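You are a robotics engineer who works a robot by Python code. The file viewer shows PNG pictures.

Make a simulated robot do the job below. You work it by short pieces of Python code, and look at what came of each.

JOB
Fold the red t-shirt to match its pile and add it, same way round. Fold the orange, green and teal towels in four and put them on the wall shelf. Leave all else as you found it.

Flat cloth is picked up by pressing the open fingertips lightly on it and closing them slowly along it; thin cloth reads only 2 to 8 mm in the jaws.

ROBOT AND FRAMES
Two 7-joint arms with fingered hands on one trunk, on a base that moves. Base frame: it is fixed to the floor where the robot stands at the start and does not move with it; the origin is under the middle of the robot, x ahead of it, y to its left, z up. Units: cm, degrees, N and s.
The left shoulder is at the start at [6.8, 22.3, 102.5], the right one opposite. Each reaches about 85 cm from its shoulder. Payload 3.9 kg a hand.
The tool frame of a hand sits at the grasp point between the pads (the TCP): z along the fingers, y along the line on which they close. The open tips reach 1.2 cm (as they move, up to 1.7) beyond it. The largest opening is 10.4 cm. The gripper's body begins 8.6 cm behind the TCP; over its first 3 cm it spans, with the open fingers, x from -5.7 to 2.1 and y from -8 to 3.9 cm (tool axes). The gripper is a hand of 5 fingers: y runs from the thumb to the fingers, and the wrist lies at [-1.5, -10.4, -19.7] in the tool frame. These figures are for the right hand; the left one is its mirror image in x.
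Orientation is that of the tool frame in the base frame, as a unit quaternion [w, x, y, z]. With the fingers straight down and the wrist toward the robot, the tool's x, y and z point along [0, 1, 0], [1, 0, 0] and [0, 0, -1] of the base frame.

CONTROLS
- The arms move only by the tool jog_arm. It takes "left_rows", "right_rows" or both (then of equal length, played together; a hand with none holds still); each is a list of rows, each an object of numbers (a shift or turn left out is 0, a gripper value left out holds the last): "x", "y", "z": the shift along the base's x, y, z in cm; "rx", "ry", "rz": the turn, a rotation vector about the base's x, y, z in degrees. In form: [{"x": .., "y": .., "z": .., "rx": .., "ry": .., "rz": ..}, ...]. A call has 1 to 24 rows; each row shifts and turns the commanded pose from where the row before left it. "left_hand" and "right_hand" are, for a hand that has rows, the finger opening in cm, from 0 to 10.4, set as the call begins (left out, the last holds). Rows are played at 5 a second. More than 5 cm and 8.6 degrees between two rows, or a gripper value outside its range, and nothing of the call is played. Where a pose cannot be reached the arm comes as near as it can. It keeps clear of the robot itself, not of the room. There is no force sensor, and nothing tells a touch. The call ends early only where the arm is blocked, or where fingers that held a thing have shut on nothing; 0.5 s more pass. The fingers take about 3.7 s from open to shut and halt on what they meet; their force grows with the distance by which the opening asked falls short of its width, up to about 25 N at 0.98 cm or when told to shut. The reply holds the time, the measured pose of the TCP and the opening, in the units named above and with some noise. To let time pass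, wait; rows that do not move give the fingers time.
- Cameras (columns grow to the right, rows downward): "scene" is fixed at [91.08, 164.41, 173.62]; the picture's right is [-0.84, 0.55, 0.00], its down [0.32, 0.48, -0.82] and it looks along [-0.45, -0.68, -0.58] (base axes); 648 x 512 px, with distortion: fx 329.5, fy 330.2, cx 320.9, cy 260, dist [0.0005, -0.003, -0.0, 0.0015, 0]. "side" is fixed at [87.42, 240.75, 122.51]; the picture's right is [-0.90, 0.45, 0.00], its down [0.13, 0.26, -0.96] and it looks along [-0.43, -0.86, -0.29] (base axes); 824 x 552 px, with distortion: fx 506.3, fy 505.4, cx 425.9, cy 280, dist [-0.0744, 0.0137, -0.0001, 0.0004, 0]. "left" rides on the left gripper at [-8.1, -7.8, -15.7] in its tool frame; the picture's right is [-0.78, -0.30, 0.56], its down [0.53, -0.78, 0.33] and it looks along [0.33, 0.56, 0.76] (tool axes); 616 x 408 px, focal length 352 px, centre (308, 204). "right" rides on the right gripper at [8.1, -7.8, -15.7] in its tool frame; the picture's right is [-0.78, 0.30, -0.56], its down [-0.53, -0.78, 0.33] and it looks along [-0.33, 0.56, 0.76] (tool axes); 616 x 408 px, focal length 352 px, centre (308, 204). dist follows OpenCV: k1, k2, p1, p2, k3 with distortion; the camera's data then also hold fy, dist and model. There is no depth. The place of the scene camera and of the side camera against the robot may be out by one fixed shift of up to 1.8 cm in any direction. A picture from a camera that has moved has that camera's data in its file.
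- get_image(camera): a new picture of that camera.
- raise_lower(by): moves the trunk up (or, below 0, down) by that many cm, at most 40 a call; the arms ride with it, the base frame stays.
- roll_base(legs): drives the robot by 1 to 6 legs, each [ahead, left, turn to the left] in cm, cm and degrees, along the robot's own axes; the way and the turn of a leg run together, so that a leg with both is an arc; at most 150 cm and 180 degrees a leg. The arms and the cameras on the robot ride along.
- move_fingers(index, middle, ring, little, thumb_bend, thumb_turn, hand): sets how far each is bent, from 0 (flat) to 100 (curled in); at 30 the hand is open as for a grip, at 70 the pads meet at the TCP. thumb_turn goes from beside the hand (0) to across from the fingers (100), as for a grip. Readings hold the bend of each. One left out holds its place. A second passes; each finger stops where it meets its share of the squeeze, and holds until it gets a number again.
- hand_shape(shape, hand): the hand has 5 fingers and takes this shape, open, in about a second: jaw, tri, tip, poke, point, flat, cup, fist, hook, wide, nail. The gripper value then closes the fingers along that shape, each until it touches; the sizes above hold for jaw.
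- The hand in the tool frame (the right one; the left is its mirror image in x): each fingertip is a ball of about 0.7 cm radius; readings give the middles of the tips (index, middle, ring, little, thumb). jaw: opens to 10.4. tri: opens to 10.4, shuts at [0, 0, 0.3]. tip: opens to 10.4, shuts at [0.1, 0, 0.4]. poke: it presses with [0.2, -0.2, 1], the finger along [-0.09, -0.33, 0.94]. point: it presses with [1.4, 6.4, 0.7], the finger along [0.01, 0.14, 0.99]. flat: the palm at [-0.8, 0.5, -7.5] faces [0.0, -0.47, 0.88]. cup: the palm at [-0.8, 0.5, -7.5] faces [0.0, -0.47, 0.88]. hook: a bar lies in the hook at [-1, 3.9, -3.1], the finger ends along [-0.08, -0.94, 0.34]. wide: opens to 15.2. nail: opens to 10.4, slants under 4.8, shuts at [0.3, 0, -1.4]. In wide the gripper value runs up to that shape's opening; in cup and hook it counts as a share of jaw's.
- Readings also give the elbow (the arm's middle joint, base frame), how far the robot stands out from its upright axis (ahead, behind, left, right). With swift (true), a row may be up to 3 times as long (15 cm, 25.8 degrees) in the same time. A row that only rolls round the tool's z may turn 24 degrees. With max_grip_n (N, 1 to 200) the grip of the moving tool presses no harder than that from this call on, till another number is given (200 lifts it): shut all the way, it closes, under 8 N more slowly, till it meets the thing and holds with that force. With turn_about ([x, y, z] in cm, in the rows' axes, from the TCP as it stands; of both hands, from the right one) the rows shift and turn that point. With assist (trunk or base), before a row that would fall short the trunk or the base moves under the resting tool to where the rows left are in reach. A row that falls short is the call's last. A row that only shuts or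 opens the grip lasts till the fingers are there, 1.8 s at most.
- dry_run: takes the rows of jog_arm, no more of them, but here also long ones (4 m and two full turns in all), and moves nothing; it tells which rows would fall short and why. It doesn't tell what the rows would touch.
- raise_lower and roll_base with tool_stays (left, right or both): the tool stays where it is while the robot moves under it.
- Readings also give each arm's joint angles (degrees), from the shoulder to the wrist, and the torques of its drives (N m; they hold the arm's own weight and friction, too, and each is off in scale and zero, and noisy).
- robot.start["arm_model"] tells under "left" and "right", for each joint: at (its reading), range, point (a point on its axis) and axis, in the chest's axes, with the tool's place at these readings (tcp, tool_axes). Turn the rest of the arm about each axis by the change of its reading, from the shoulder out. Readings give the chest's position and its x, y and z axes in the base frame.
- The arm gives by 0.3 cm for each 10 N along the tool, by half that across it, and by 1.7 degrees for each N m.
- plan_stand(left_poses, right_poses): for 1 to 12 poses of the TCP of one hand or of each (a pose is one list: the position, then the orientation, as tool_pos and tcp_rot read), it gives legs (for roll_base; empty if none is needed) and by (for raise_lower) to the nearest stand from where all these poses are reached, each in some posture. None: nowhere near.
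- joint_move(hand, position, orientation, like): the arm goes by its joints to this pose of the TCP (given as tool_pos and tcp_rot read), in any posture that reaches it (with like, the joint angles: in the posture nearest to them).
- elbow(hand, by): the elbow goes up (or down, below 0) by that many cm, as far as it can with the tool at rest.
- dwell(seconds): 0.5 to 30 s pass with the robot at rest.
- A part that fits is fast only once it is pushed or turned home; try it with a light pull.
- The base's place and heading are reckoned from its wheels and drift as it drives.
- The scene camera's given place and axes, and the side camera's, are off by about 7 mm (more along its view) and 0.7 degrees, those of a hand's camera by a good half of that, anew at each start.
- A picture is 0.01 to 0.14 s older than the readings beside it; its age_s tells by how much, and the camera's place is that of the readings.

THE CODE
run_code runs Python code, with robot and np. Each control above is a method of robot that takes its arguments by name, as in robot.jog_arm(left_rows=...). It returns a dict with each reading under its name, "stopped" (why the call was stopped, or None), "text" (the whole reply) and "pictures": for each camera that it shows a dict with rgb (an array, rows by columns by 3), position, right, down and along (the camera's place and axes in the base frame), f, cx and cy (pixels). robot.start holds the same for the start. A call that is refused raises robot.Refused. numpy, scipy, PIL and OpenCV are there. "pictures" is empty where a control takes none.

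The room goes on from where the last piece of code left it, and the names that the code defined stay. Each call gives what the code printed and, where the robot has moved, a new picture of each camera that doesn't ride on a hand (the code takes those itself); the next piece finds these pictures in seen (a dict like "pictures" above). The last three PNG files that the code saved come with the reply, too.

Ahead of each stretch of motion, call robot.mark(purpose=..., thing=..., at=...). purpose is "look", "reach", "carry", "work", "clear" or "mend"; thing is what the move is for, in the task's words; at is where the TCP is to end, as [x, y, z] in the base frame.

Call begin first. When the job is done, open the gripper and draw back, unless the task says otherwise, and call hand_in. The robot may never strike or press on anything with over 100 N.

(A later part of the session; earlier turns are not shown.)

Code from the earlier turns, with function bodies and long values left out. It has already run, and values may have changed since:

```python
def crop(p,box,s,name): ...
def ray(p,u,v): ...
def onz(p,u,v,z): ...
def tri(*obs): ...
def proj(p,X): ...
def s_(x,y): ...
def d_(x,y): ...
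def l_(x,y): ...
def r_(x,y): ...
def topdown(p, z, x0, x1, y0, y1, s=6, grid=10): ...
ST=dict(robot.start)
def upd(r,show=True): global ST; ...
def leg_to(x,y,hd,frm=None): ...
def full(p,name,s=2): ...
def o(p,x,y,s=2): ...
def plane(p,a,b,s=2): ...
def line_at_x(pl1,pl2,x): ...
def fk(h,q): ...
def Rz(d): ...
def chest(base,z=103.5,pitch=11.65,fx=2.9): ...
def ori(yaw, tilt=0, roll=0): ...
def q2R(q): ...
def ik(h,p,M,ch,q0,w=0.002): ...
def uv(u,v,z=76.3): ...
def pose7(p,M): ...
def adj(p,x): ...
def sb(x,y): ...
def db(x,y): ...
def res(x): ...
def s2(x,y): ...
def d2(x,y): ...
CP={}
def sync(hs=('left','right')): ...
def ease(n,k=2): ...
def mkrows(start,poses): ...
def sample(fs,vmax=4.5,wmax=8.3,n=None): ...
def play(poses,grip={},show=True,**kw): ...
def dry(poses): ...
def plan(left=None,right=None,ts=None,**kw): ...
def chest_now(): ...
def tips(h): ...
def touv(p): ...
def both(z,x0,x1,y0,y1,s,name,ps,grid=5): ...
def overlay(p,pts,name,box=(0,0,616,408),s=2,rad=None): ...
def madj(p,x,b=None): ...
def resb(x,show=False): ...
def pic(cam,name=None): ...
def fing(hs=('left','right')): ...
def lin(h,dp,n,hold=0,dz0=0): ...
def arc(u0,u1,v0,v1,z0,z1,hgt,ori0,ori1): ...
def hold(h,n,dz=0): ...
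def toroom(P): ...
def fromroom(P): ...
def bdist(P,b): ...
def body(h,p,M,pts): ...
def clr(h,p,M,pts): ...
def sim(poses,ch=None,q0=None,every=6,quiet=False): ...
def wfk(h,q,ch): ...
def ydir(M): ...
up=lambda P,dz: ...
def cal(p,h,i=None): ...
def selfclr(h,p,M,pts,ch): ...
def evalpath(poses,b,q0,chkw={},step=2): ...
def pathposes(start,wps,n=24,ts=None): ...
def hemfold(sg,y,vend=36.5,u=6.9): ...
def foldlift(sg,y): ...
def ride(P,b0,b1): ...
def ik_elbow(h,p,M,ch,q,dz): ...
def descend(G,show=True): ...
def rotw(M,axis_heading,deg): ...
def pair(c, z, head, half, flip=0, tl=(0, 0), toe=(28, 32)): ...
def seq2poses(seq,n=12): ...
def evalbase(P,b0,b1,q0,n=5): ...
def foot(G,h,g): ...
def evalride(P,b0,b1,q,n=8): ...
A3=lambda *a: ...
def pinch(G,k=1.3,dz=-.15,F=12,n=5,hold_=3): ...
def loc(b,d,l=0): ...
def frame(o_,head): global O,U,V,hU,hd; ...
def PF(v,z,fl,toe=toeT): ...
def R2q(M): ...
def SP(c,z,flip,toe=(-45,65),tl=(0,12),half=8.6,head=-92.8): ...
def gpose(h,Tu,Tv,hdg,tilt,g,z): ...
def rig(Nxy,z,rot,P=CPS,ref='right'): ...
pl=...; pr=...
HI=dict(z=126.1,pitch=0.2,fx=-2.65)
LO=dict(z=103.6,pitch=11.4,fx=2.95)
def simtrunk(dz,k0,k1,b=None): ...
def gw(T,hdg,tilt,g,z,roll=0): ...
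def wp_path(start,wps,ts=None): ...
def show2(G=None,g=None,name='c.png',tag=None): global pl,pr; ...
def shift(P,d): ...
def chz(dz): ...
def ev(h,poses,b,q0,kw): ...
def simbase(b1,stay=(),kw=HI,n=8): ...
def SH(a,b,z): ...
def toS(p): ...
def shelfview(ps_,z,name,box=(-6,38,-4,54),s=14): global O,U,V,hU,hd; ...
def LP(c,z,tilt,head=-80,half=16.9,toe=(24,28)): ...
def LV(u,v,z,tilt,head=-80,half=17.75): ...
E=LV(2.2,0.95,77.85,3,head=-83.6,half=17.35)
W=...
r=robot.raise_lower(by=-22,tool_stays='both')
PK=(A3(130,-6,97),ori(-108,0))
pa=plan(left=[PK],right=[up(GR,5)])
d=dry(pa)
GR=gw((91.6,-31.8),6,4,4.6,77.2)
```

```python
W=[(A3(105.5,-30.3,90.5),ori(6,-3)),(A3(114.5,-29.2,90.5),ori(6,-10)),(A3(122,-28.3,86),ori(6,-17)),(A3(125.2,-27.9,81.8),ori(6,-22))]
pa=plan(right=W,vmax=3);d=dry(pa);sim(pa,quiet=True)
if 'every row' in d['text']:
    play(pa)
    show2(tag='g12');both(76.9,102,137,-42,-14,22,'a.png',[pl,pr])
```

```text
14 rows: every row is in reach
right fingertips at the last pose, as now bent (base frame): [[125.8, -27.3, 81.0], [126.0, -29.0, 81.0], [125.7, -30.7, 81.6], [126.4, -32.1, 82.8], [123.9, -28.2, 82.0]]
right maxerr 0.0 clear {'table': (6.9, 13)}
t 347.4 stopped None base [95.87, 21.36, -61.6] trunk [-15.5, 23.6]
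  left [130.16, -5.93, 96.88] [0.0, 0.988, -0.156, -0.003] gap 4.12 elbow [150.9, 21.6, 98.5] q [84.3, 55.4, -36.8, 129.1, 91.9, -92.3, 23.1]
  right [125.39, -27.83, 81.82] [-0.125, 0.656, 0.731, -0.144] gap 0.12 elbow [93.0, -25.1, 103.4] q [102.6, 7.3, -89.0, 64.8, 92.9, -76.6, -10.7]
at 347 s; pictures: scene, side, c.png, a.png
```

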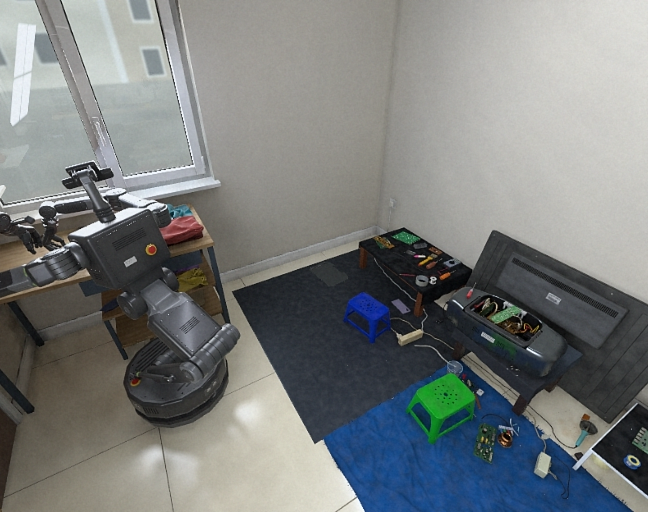

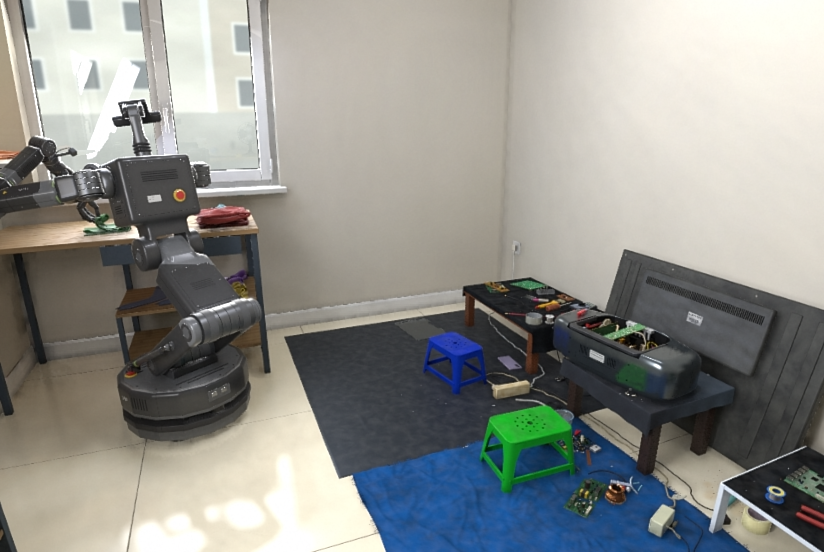

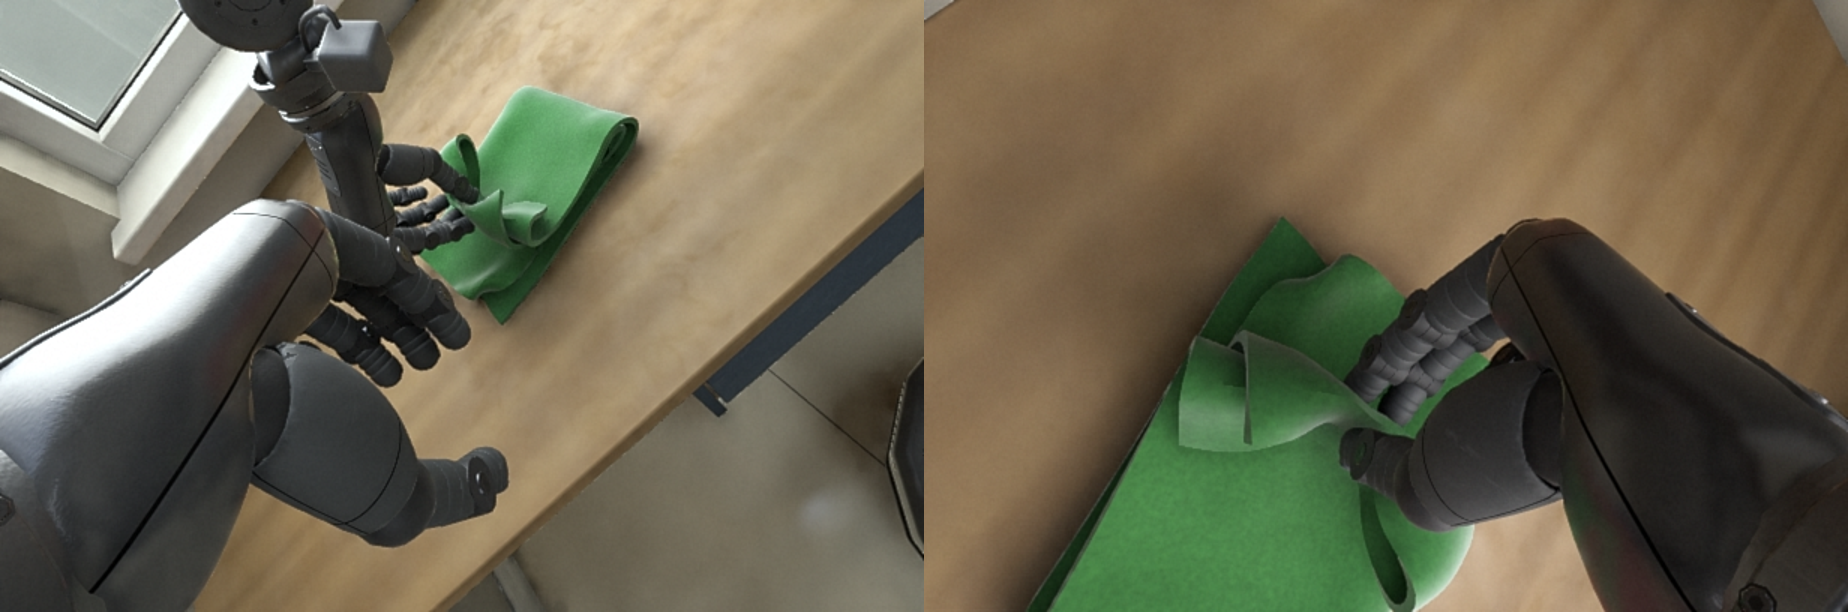

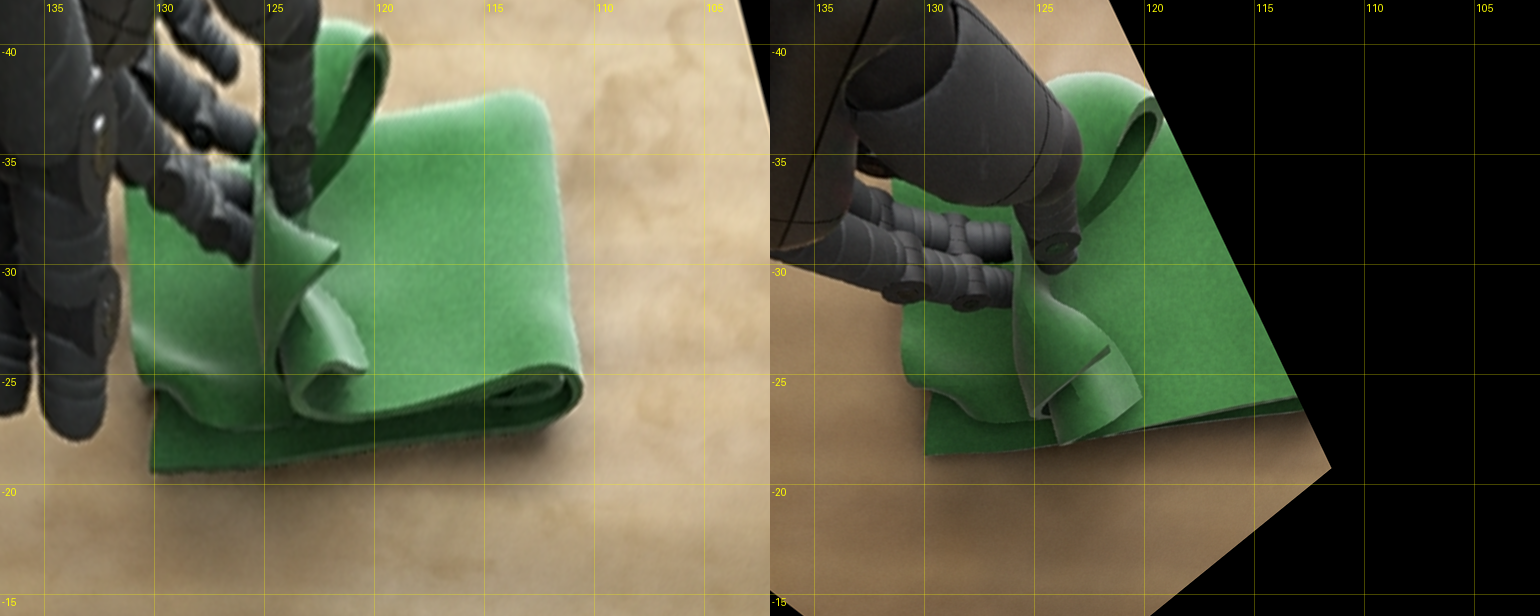

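```python
play(plan(right=[(A3(125.9,-27.7,79.6),ori(6,-22))],n=3),show=False)
robot.mark(purpose='work',thing='green towel',at=[133,-27,79.2])
pa={'right':pathposes(CP['right'],[(A3(126.9,-27.6,79.7),ori(6,-18))],6)[1:]}
pa['right']+=pathposes(pa['right'][-1],[(A3(129.3,-27.4,79.3),ori(6,-10)),(A3(131.8,-27.1,78.9),ori(6,-3)),(A3(133.5,-27,79.2),ori(6,0)),(A3(133,-27,82),ori(6,0)),(A3(124,-28,86),ori(6,4))],15,ts=[.22,.44,.6,.76,1])[1:]
d=dry(pa);sim(pa,quiet=True)
if 'every row' in d['text']:
    play(pa,grip={'right':3.4})
    show2(tag='g13');both(77.3,102,137,-42,-14,22,'a.png',[pl,pr])
```

```text
19 rows: every row is in reach
right fingertips at the last pose, as now bent (base frame): [[124.7, -27.3, 85.6], [124.9, -29.0, 85.6], [124.5, -30.8, 85.9], [124.6, -32.3, 87.2], [122.7, -28.3, 85.6]]
right maxerr 0.0 clear {'table': (4.8, 0)}
t 353.8 stopped None base [95.87, 21.36, -61.6] trunk [-15.5, 23.6]
  left [130.23, -5.95, 96.82] [0.0, 0.988, -0.155, -0.003] gap 4.12 elbow [150.8, 21.8, 98.5] q [83.8, 55.5, -36.8, 129.0, 91.7, -92.1, 22.9]
  right [124.12, -28.04, 85.97] [0.023, 0.668, 0.744, 0.024] gap 3.56 elbow [82.4, -27.8, 101.4] q [98.0, 26.5, -81.1, 87.1, 92.4, -56.7, -9.1]
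at 354 s; pictures: scene, side, c.png, a.png
```

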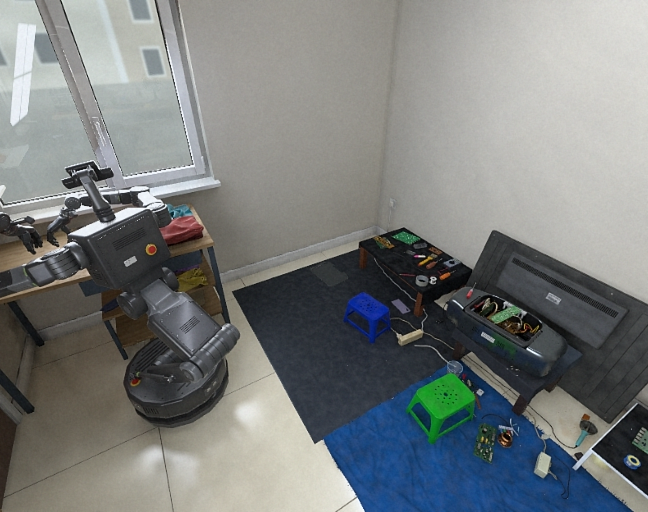

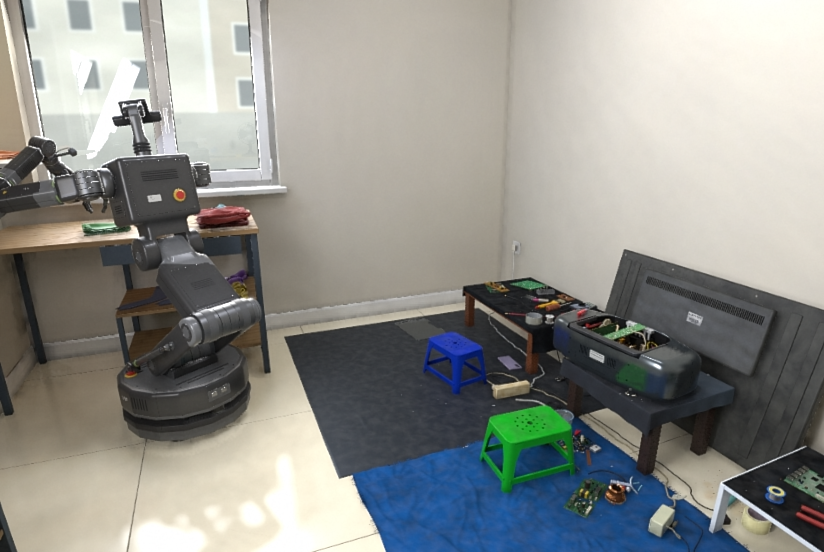

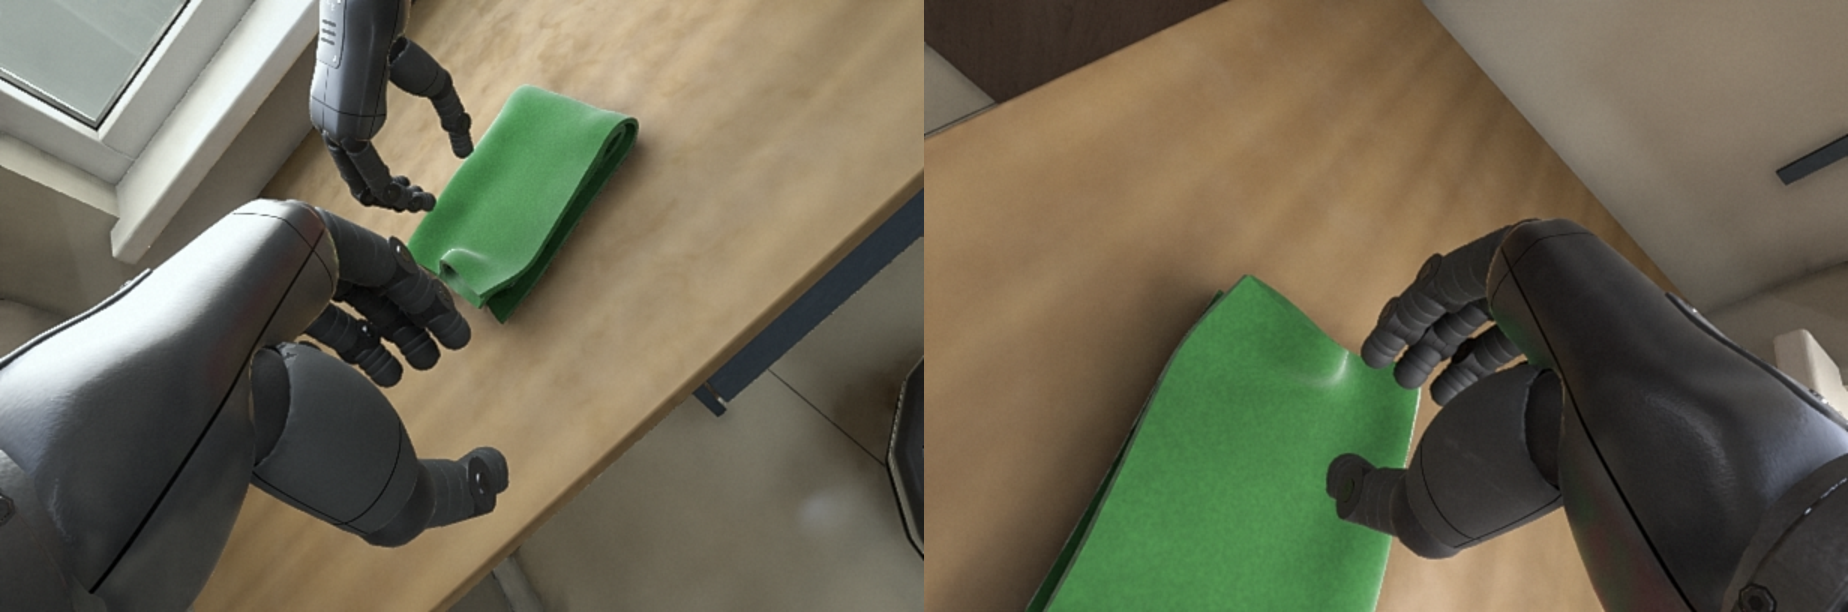

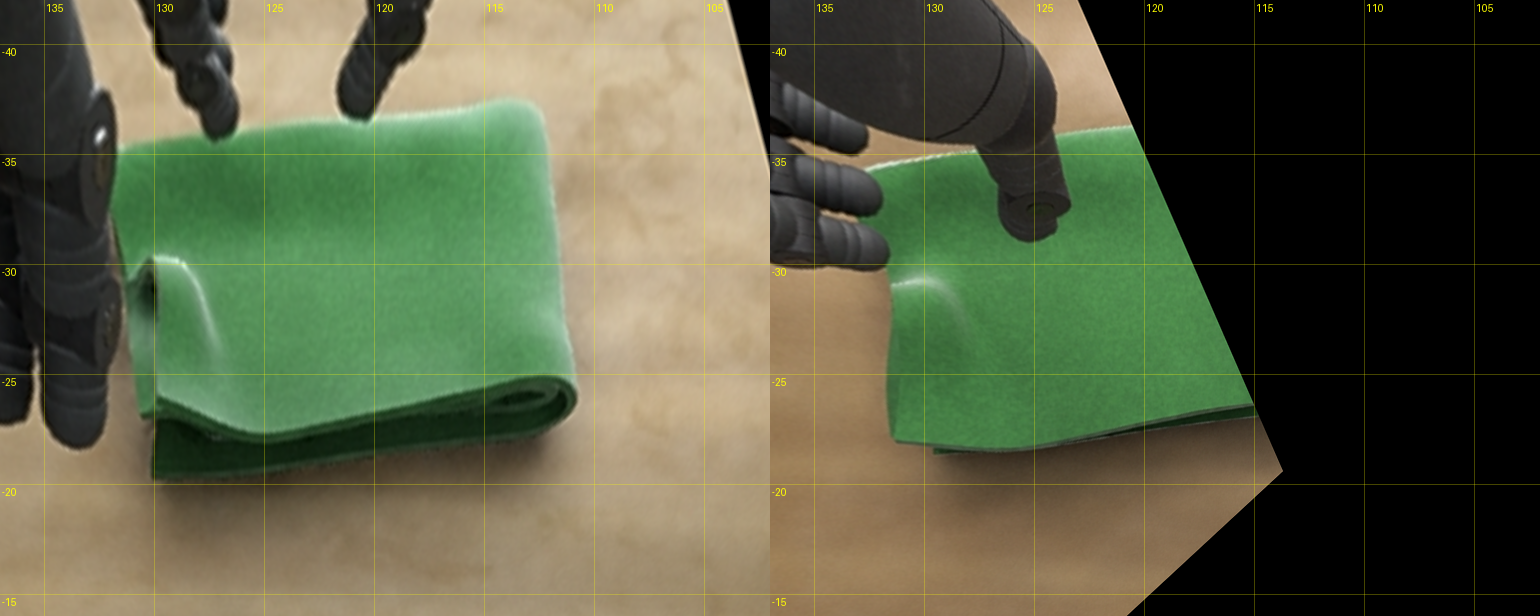

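```python
GT=gw((110.6,-30.0),6,8,4.4,77.15)
pa=plan(right=[up(GT,4.8)]);d=dry(pa);sim(pa,quiet=True)
robot.mark(purpose='reach',thing='green towel',at=GT[0].tolist())
play(pa,grip={'right':4.4},show=False)
show2({'right':GT},{'right':4.4},tag='g14');both(77.2,102,137,-42,-14,22,'a.png',[pr])
```

```text
4 rows: every row is in reach
right fingertips at the last pose, as now bent (base frame): [[115.9, -28.9, 82.0], [116.2, -30.6, 81.9], [116.3, -32.3, 82.3], [116.4, -33.7, 83.5], [111.2, -30.0, 81.3]]
right maxerr 0.0 clear {}
at 355 s; pictures: scene, side, c.png, a.png
```

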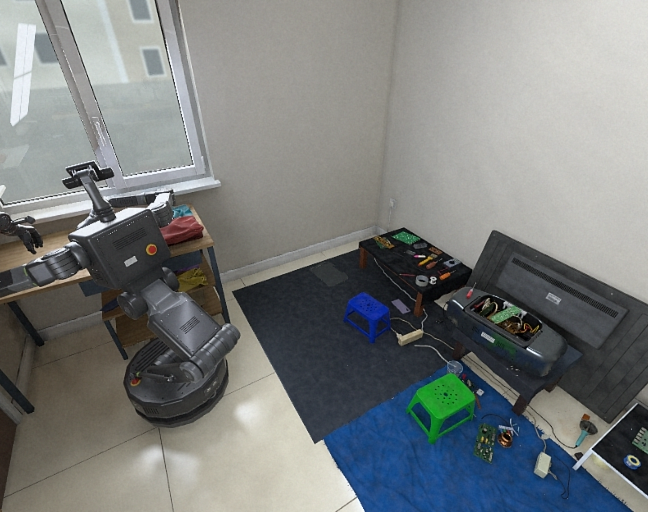

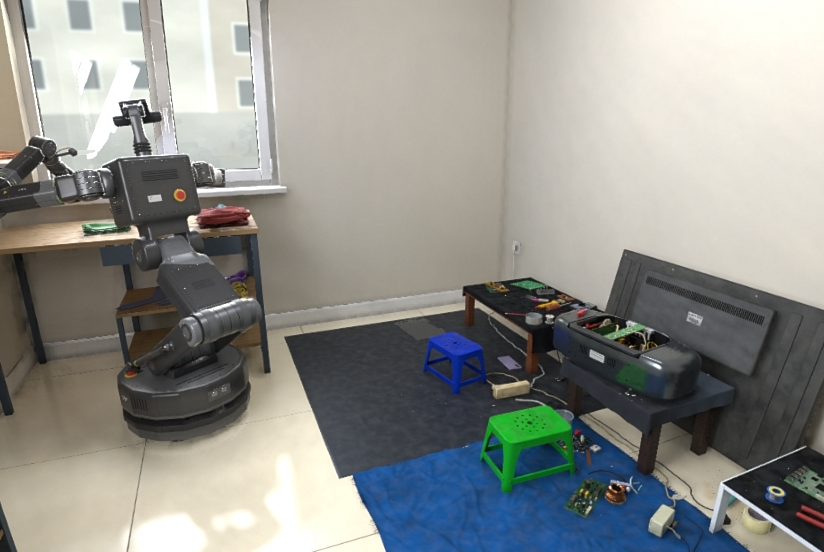

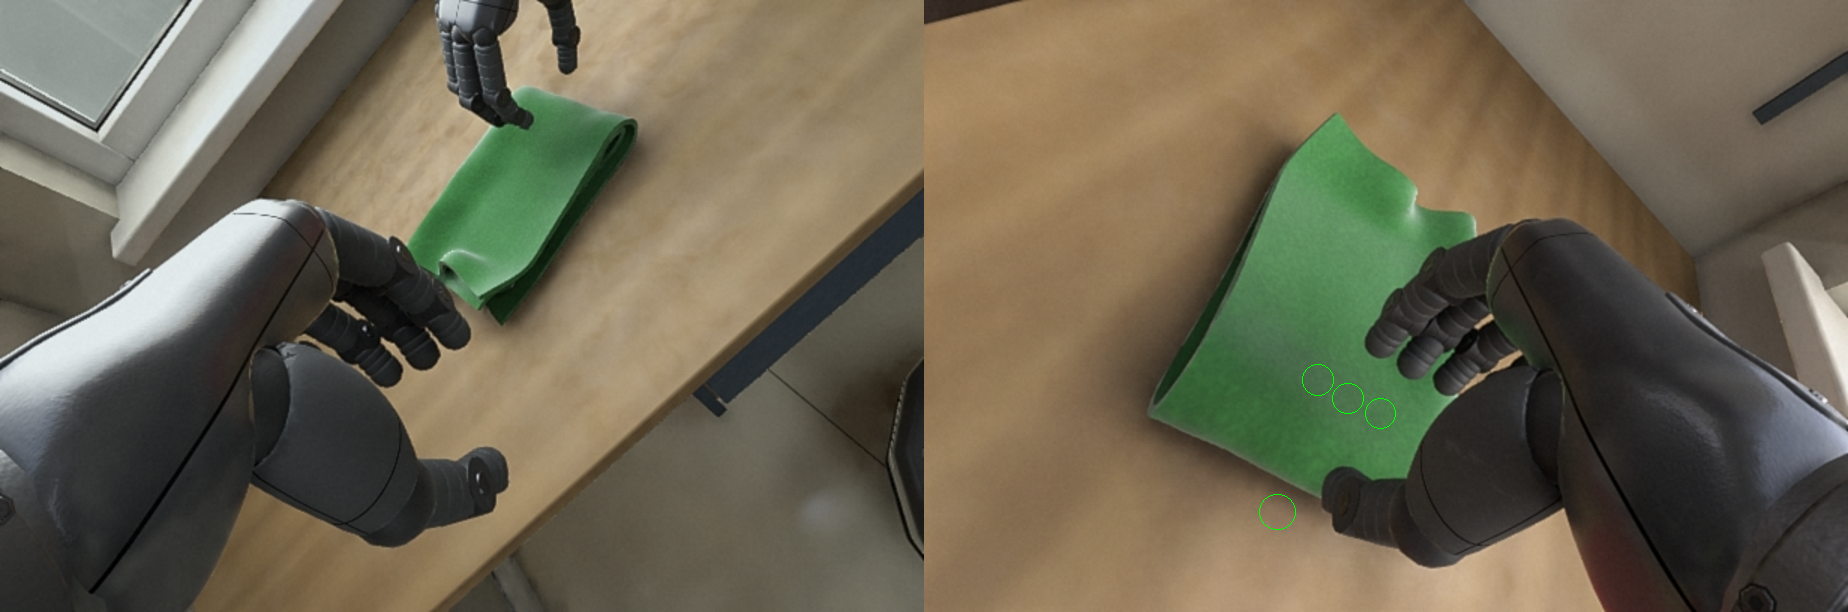

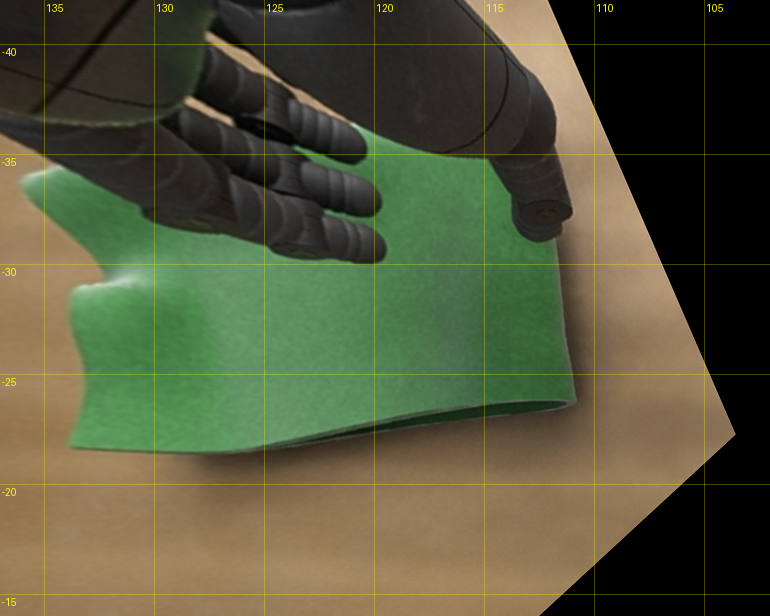

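```python
GT=gw((110.7,-30.1),6,8,4.4,77.15)
descend({'right':GT},show=False)
pinch({'right':GT},k=1.7,dz=-.15,F=18,n=8,hold_=3)
robot.mark(purpose='carry',thing='green towel',at=SH(8.6,24.3,111.8).tolist())
play(plan(right=[(CP['right'][0]+A3(2.5,0.2,8),ori(5,10))],n=5))
show2(tag='g15')
```

```text
right cmd [115.27 -29.62  77.  ] meas [115.54, -29.76, 77.81] gap 1.0 [[0.58, 1.03, 0.38], [-1.1, 1.06, 0.31], [-2.83, 0.79, 0.1], [-4.27, 0.65, -1.21], [-0.06, -1.29, 0.16]] [68.0, 68.0, 69.0, 71.0, 63.0, 100.0] [8.4, 2.07, 2.33, -0.04, -0.23, -1.06, -0.11]
t 361.6 stopped None base [95.87, 21.36, -61.6] trunk [-15.5, 23.6]
  left [130.12, -5.95, 96.9] [0.0, 0.988, -0.155, -0.003] gap 4.12 elbow [150.8, 21.7, 98.5] q [83.9, 55.5, -36.8, 129.0, 91.7, -92.1, 22.9]
  right [117.8, -29.5, 85.01] [0.057, 0.673, 0.735, 0.062] gap 0.22 elbow [74.5, -27.4, 99.3] q [92.5, 40.2, -77.9, 97.9, 93.5, -51.2, -12.9]
at 362 s; pictures: scene, side, c.png
```

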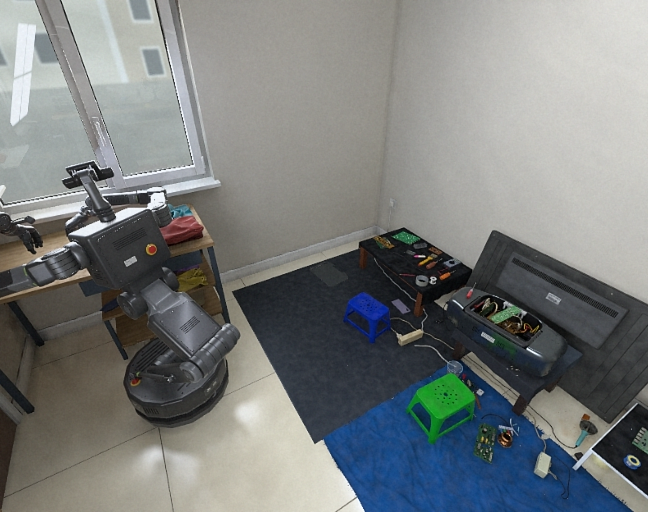

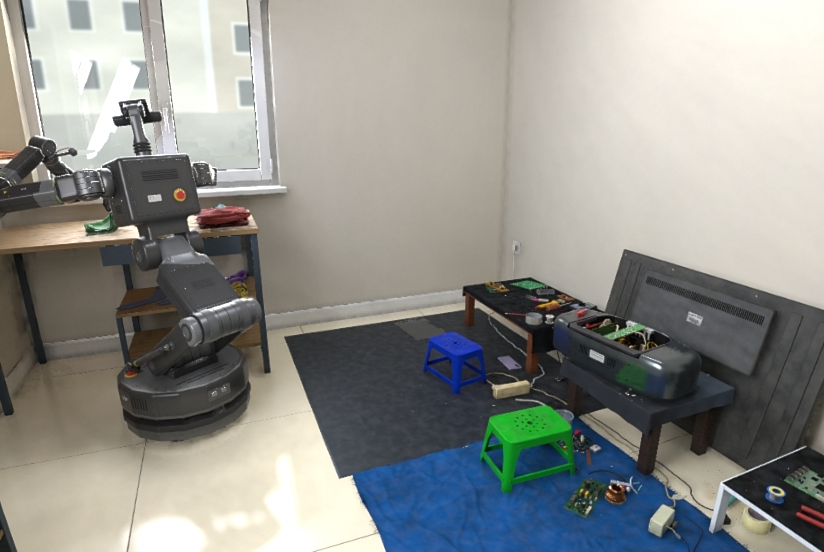

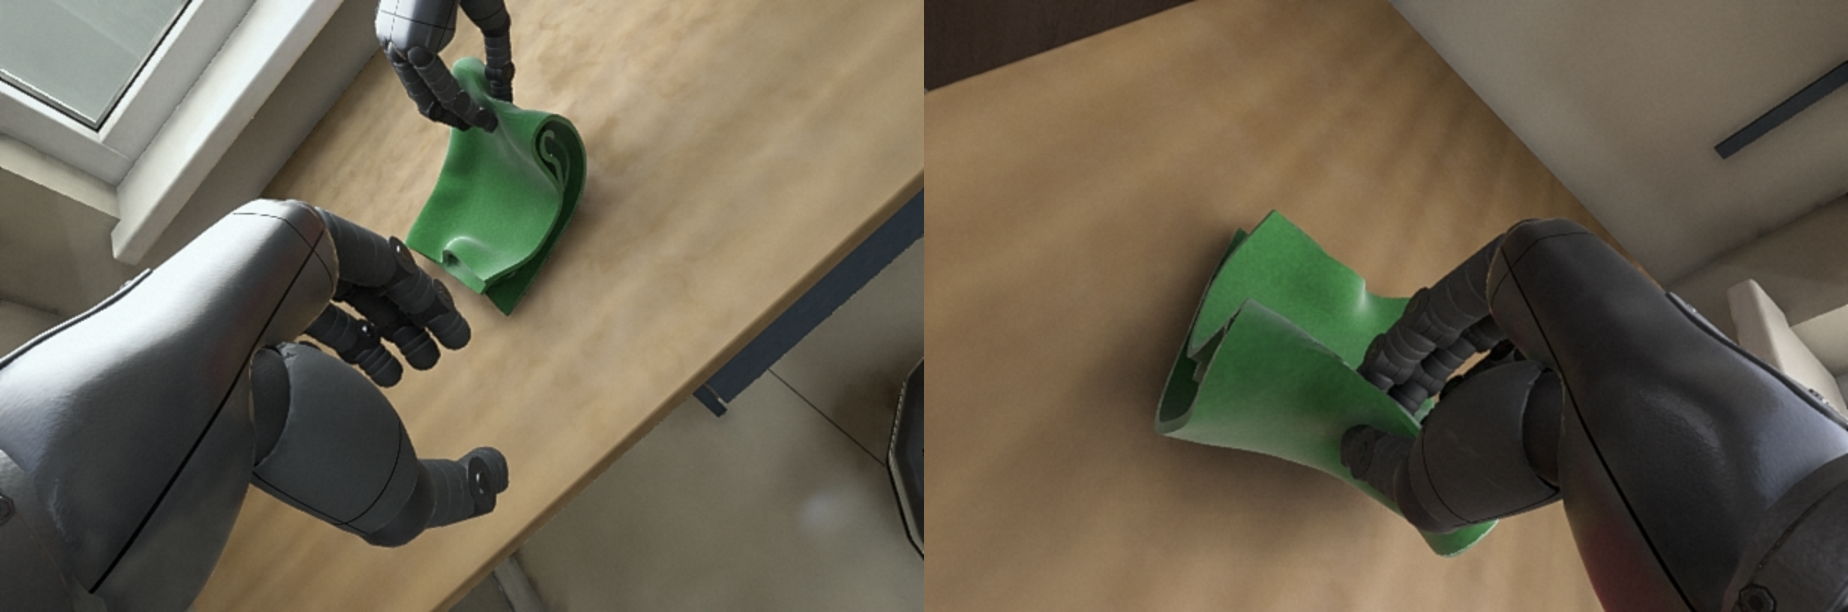

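```python
crop(pl,(260,20,420,220),5,'a.png');crop(pr,(140,130,340,340),5,'b.png');print(ST['right_fingertips'])
```

```text
[[0.58, 0.9, 0.37], [-1.11, 0.83, 0.46], [-2.69, 0.55, -0.02], [-4.25, 0.08, -1.33], [-0.13, -1.32, 0.32]]
at 362 s; pictures: a.png, b.png
```

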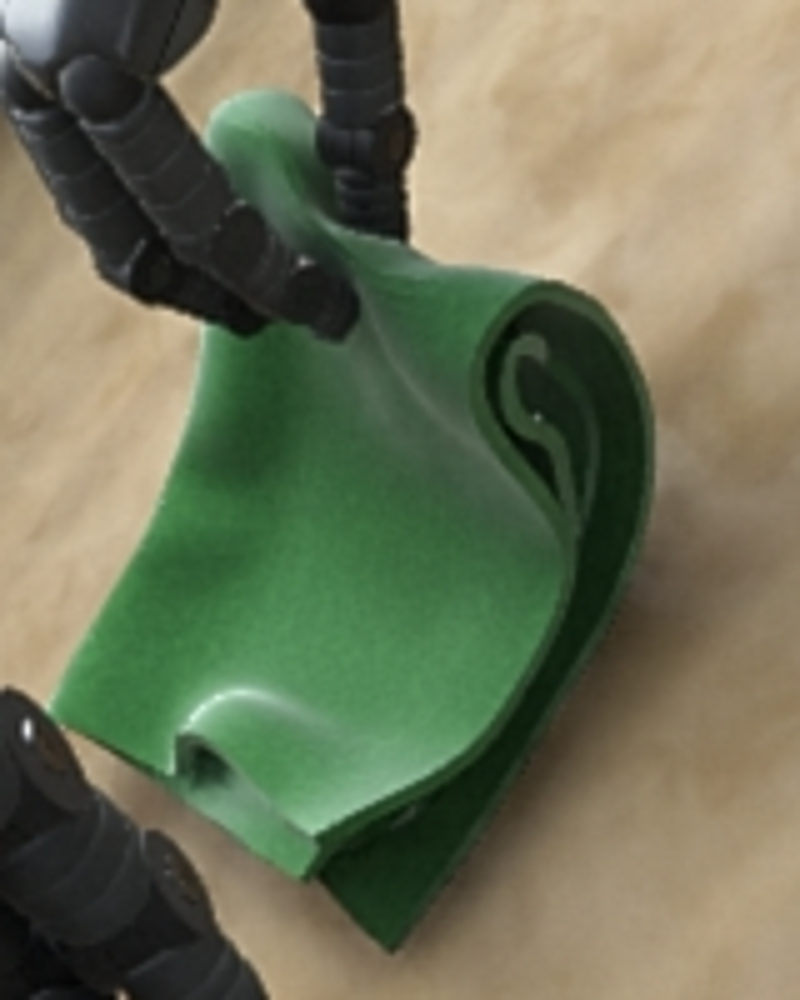

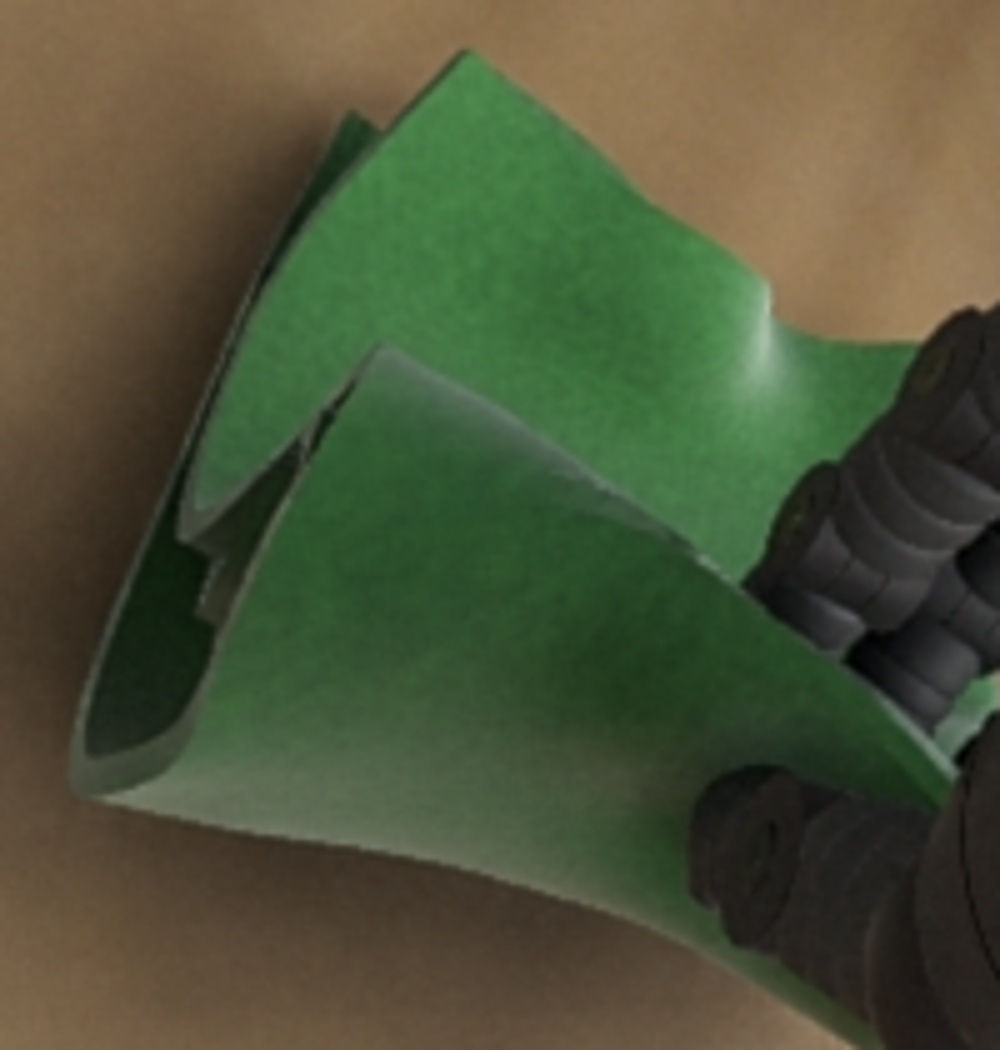

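```python
W=[(A3(124,-29,95),ori(2,16)),(A3(125.5,-30,102),ori(-5,23)),(A3(125.5,-31,110),ori(-14,30))]
pa=plan(right=W,vmax=3.2);d=dry(pa);sim(pa,quiet=True)
if 'every row' in d['text']:
    play(pa)
    show2(tag='g16')
    simtrunk(22,LO,HI)
    lay=[(A3(125.5,-31,132),ori(-14,30)),(SH(6,21,132),ori(-10,36)),(SH(25,24.3,129.5),ori(-4,40)),(SH(17,24.3,120),ori(-4,27)),(SH(8.6,24.3,111.8),ori(-4,8))]
    for b in [(110,14,-35),(113,13,-38),(116,13,-35),(116,14,-42)]:
        print(b,ev('right',pathposes(lay[0],lay[1:],24),b,[90,90,-45,125,100,-55,15],HI))
```

```text
11 rows: every row is in reach
right fingertips at the last pose, as now bent (base frame): [[126.6, -30.7, 110.1], [126.2, -32.3, 110.0], [125.4, -33.8, 110.3], [124.0, -35.0, 111.2], [124.6, -30.9, 109.1]]
right maxerr 0.0 clear {}
t 365.6 stopped None base [95.87, 21.36, -61.6] trunk [-15.5, 23.6]
  left [130.15, -5.95, 96.86] [0.0, 0.988, -0.155, -0.003] gap 4.12 elbow [150.8, 21.7, 98.5] q [83.9, 55.5, -36.8, 129.0, 91.8, -92.1, 22.9]
  right [125.66, -31.07, 109.98] [0.205, 0.76, 0.597, 0.156] gap 0.0 elbow [79.2, -27.31, 109.5] q [113.4, 31.4, -71.8, 92.1, 81.0, -49.7, 20.5]
left 0.0 [ 75.  52. -44. 119.  87. -88.  16.] [148.  25. 122.] {'shelf': 8.5}
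right 0.0 [101.  27. -75.  79.  88. -45.   9.] [ 79. -22. 132.] {}
(110, 14, -35) err 0.0 step 11 q4 39..130 q6 -62..-38 q0 [ 89.  87. -46. 130.  89. -62.  29.] qe [ 80.  40. -65.  75.  76. -61.   1.] {'shelf': 4.7}
(113, 13, -38) err 0.0 step 10 q4 50..132 q6 -61..-39 q0 [ 90.  89. -46. 132.  93. -60.  27.] qe [ 80.  41. -66.  81.  77. -60.   4.] {'shelf': 4.7}
(116, 13, -35) err 0.0 step 9 q4 65..134 q6 -60..-40 q0 [ 91. 102. -45. 134. 102. -58.  22.] qe [ 79.  51. -66.  90.  78. -60.   7.] {'shelf': 4.7}
(116, 14, -42) err 0.0 step 10 q4 50..129 q6 -60..-39 q0 [ 89.  90. -46. 129.  98. -58.  20.] qe [ 81.  40. -67.  81.  80. -60.   0.] {'shelf': 4.7}
at 366 s; pictures: scene, side, c.png
```

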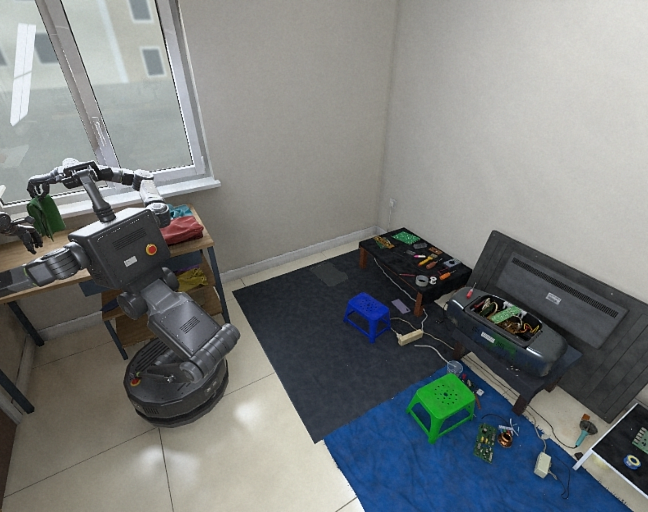

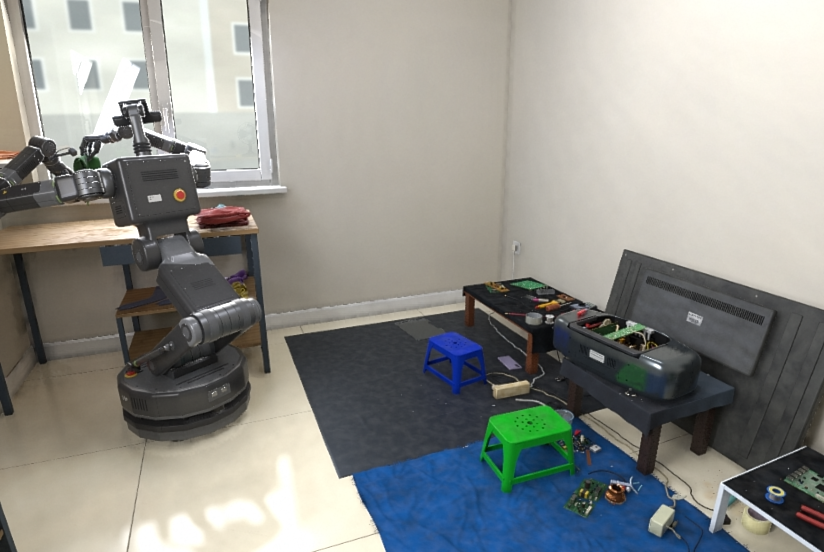

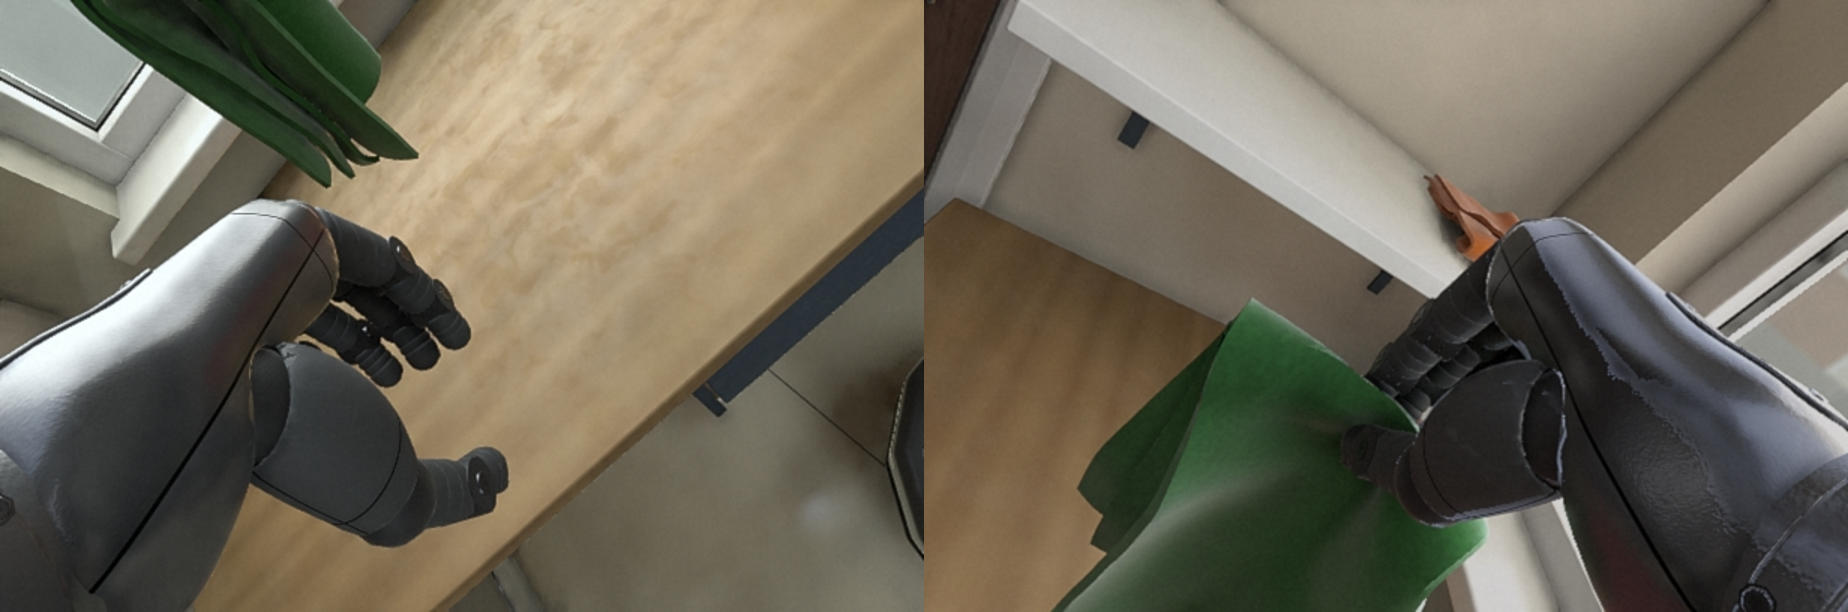

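```python
print(ST['right_fingertips'],ST['right_bend'])
print(tri(o(pl,330,186,1.5),o(pr,1079-924,487,1.5)),tri(o(pl,353,177,1.5),o(pr,1091-924,545,1.5)))
ps=pic('scene');crop(ps,(0,160,100,260),8,'a.png')
r=robot.raise_lower(by=22);upd(r);sync();print(ST['right_fingertips'])
bC=(114,13,-37)
qs=simbase(bC,stay=('right',))
show2(tag='g17')
```

```text
[[0.8, 0.76, 0.46], [-1.31, 0.63, 0.67], [-2.68, 0.39, -0.02], [-4.25, 0.08, -1.33], [0.07, -1.29, 0.29]] [67.0, 68.0, 71.0, 72.0, 67.0, 100.0]
(array([129.9, -25.6,  94.5]), [0.71, 0.71]) (array([128.7, -27.5,  92.3]), [0.53, 0.53])
t 371.0 stopped None base [95.87, 21.36, -61.6] trunk [-37.5, 1.6]
  left [130.25, -5.98, 118.85] [0.001, 0.988, -0.156, -0.001] gap 4.12 elbow [147.4, 23.9, 120.0] q [70.0, 50.0, -38.0, 119.2, 85.1, -92.1, 15.1]
  right [125.73, -31.12, 131.78] [0.205, 0.76, 0.596, 0.157] gap 0.0 elbow [83.7, -22.3, 125.0] q [85.7, 18.7, -47.0, 78.8, 69.3, -62.7, 4.4]
[[0.49, 0.69, 0.51], [-1.22, 0.61, 0.65], [-2.74, 0.35, 0.02], [-4.25, 0.08, -1.33], [0.02, -1.31, 0.46]]
left err 0.0 q [ 70.  50. -38. 119.  85. -92.  15.] q4max 119 tcp [157.   2. 119.] elb [160.  37. 120.] {}
right err 0.0 q [ 44.  72.  11. 133.  87. -81.  26.] q4max 133 tcp [126. -31. 132.] elb [ 89. -35. 120.] {}
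mid [104.5  16.2 -49.3] leg [18.3  8.4 24.6]
at 372 s; pictures: scene, side, a.png, c.png
```

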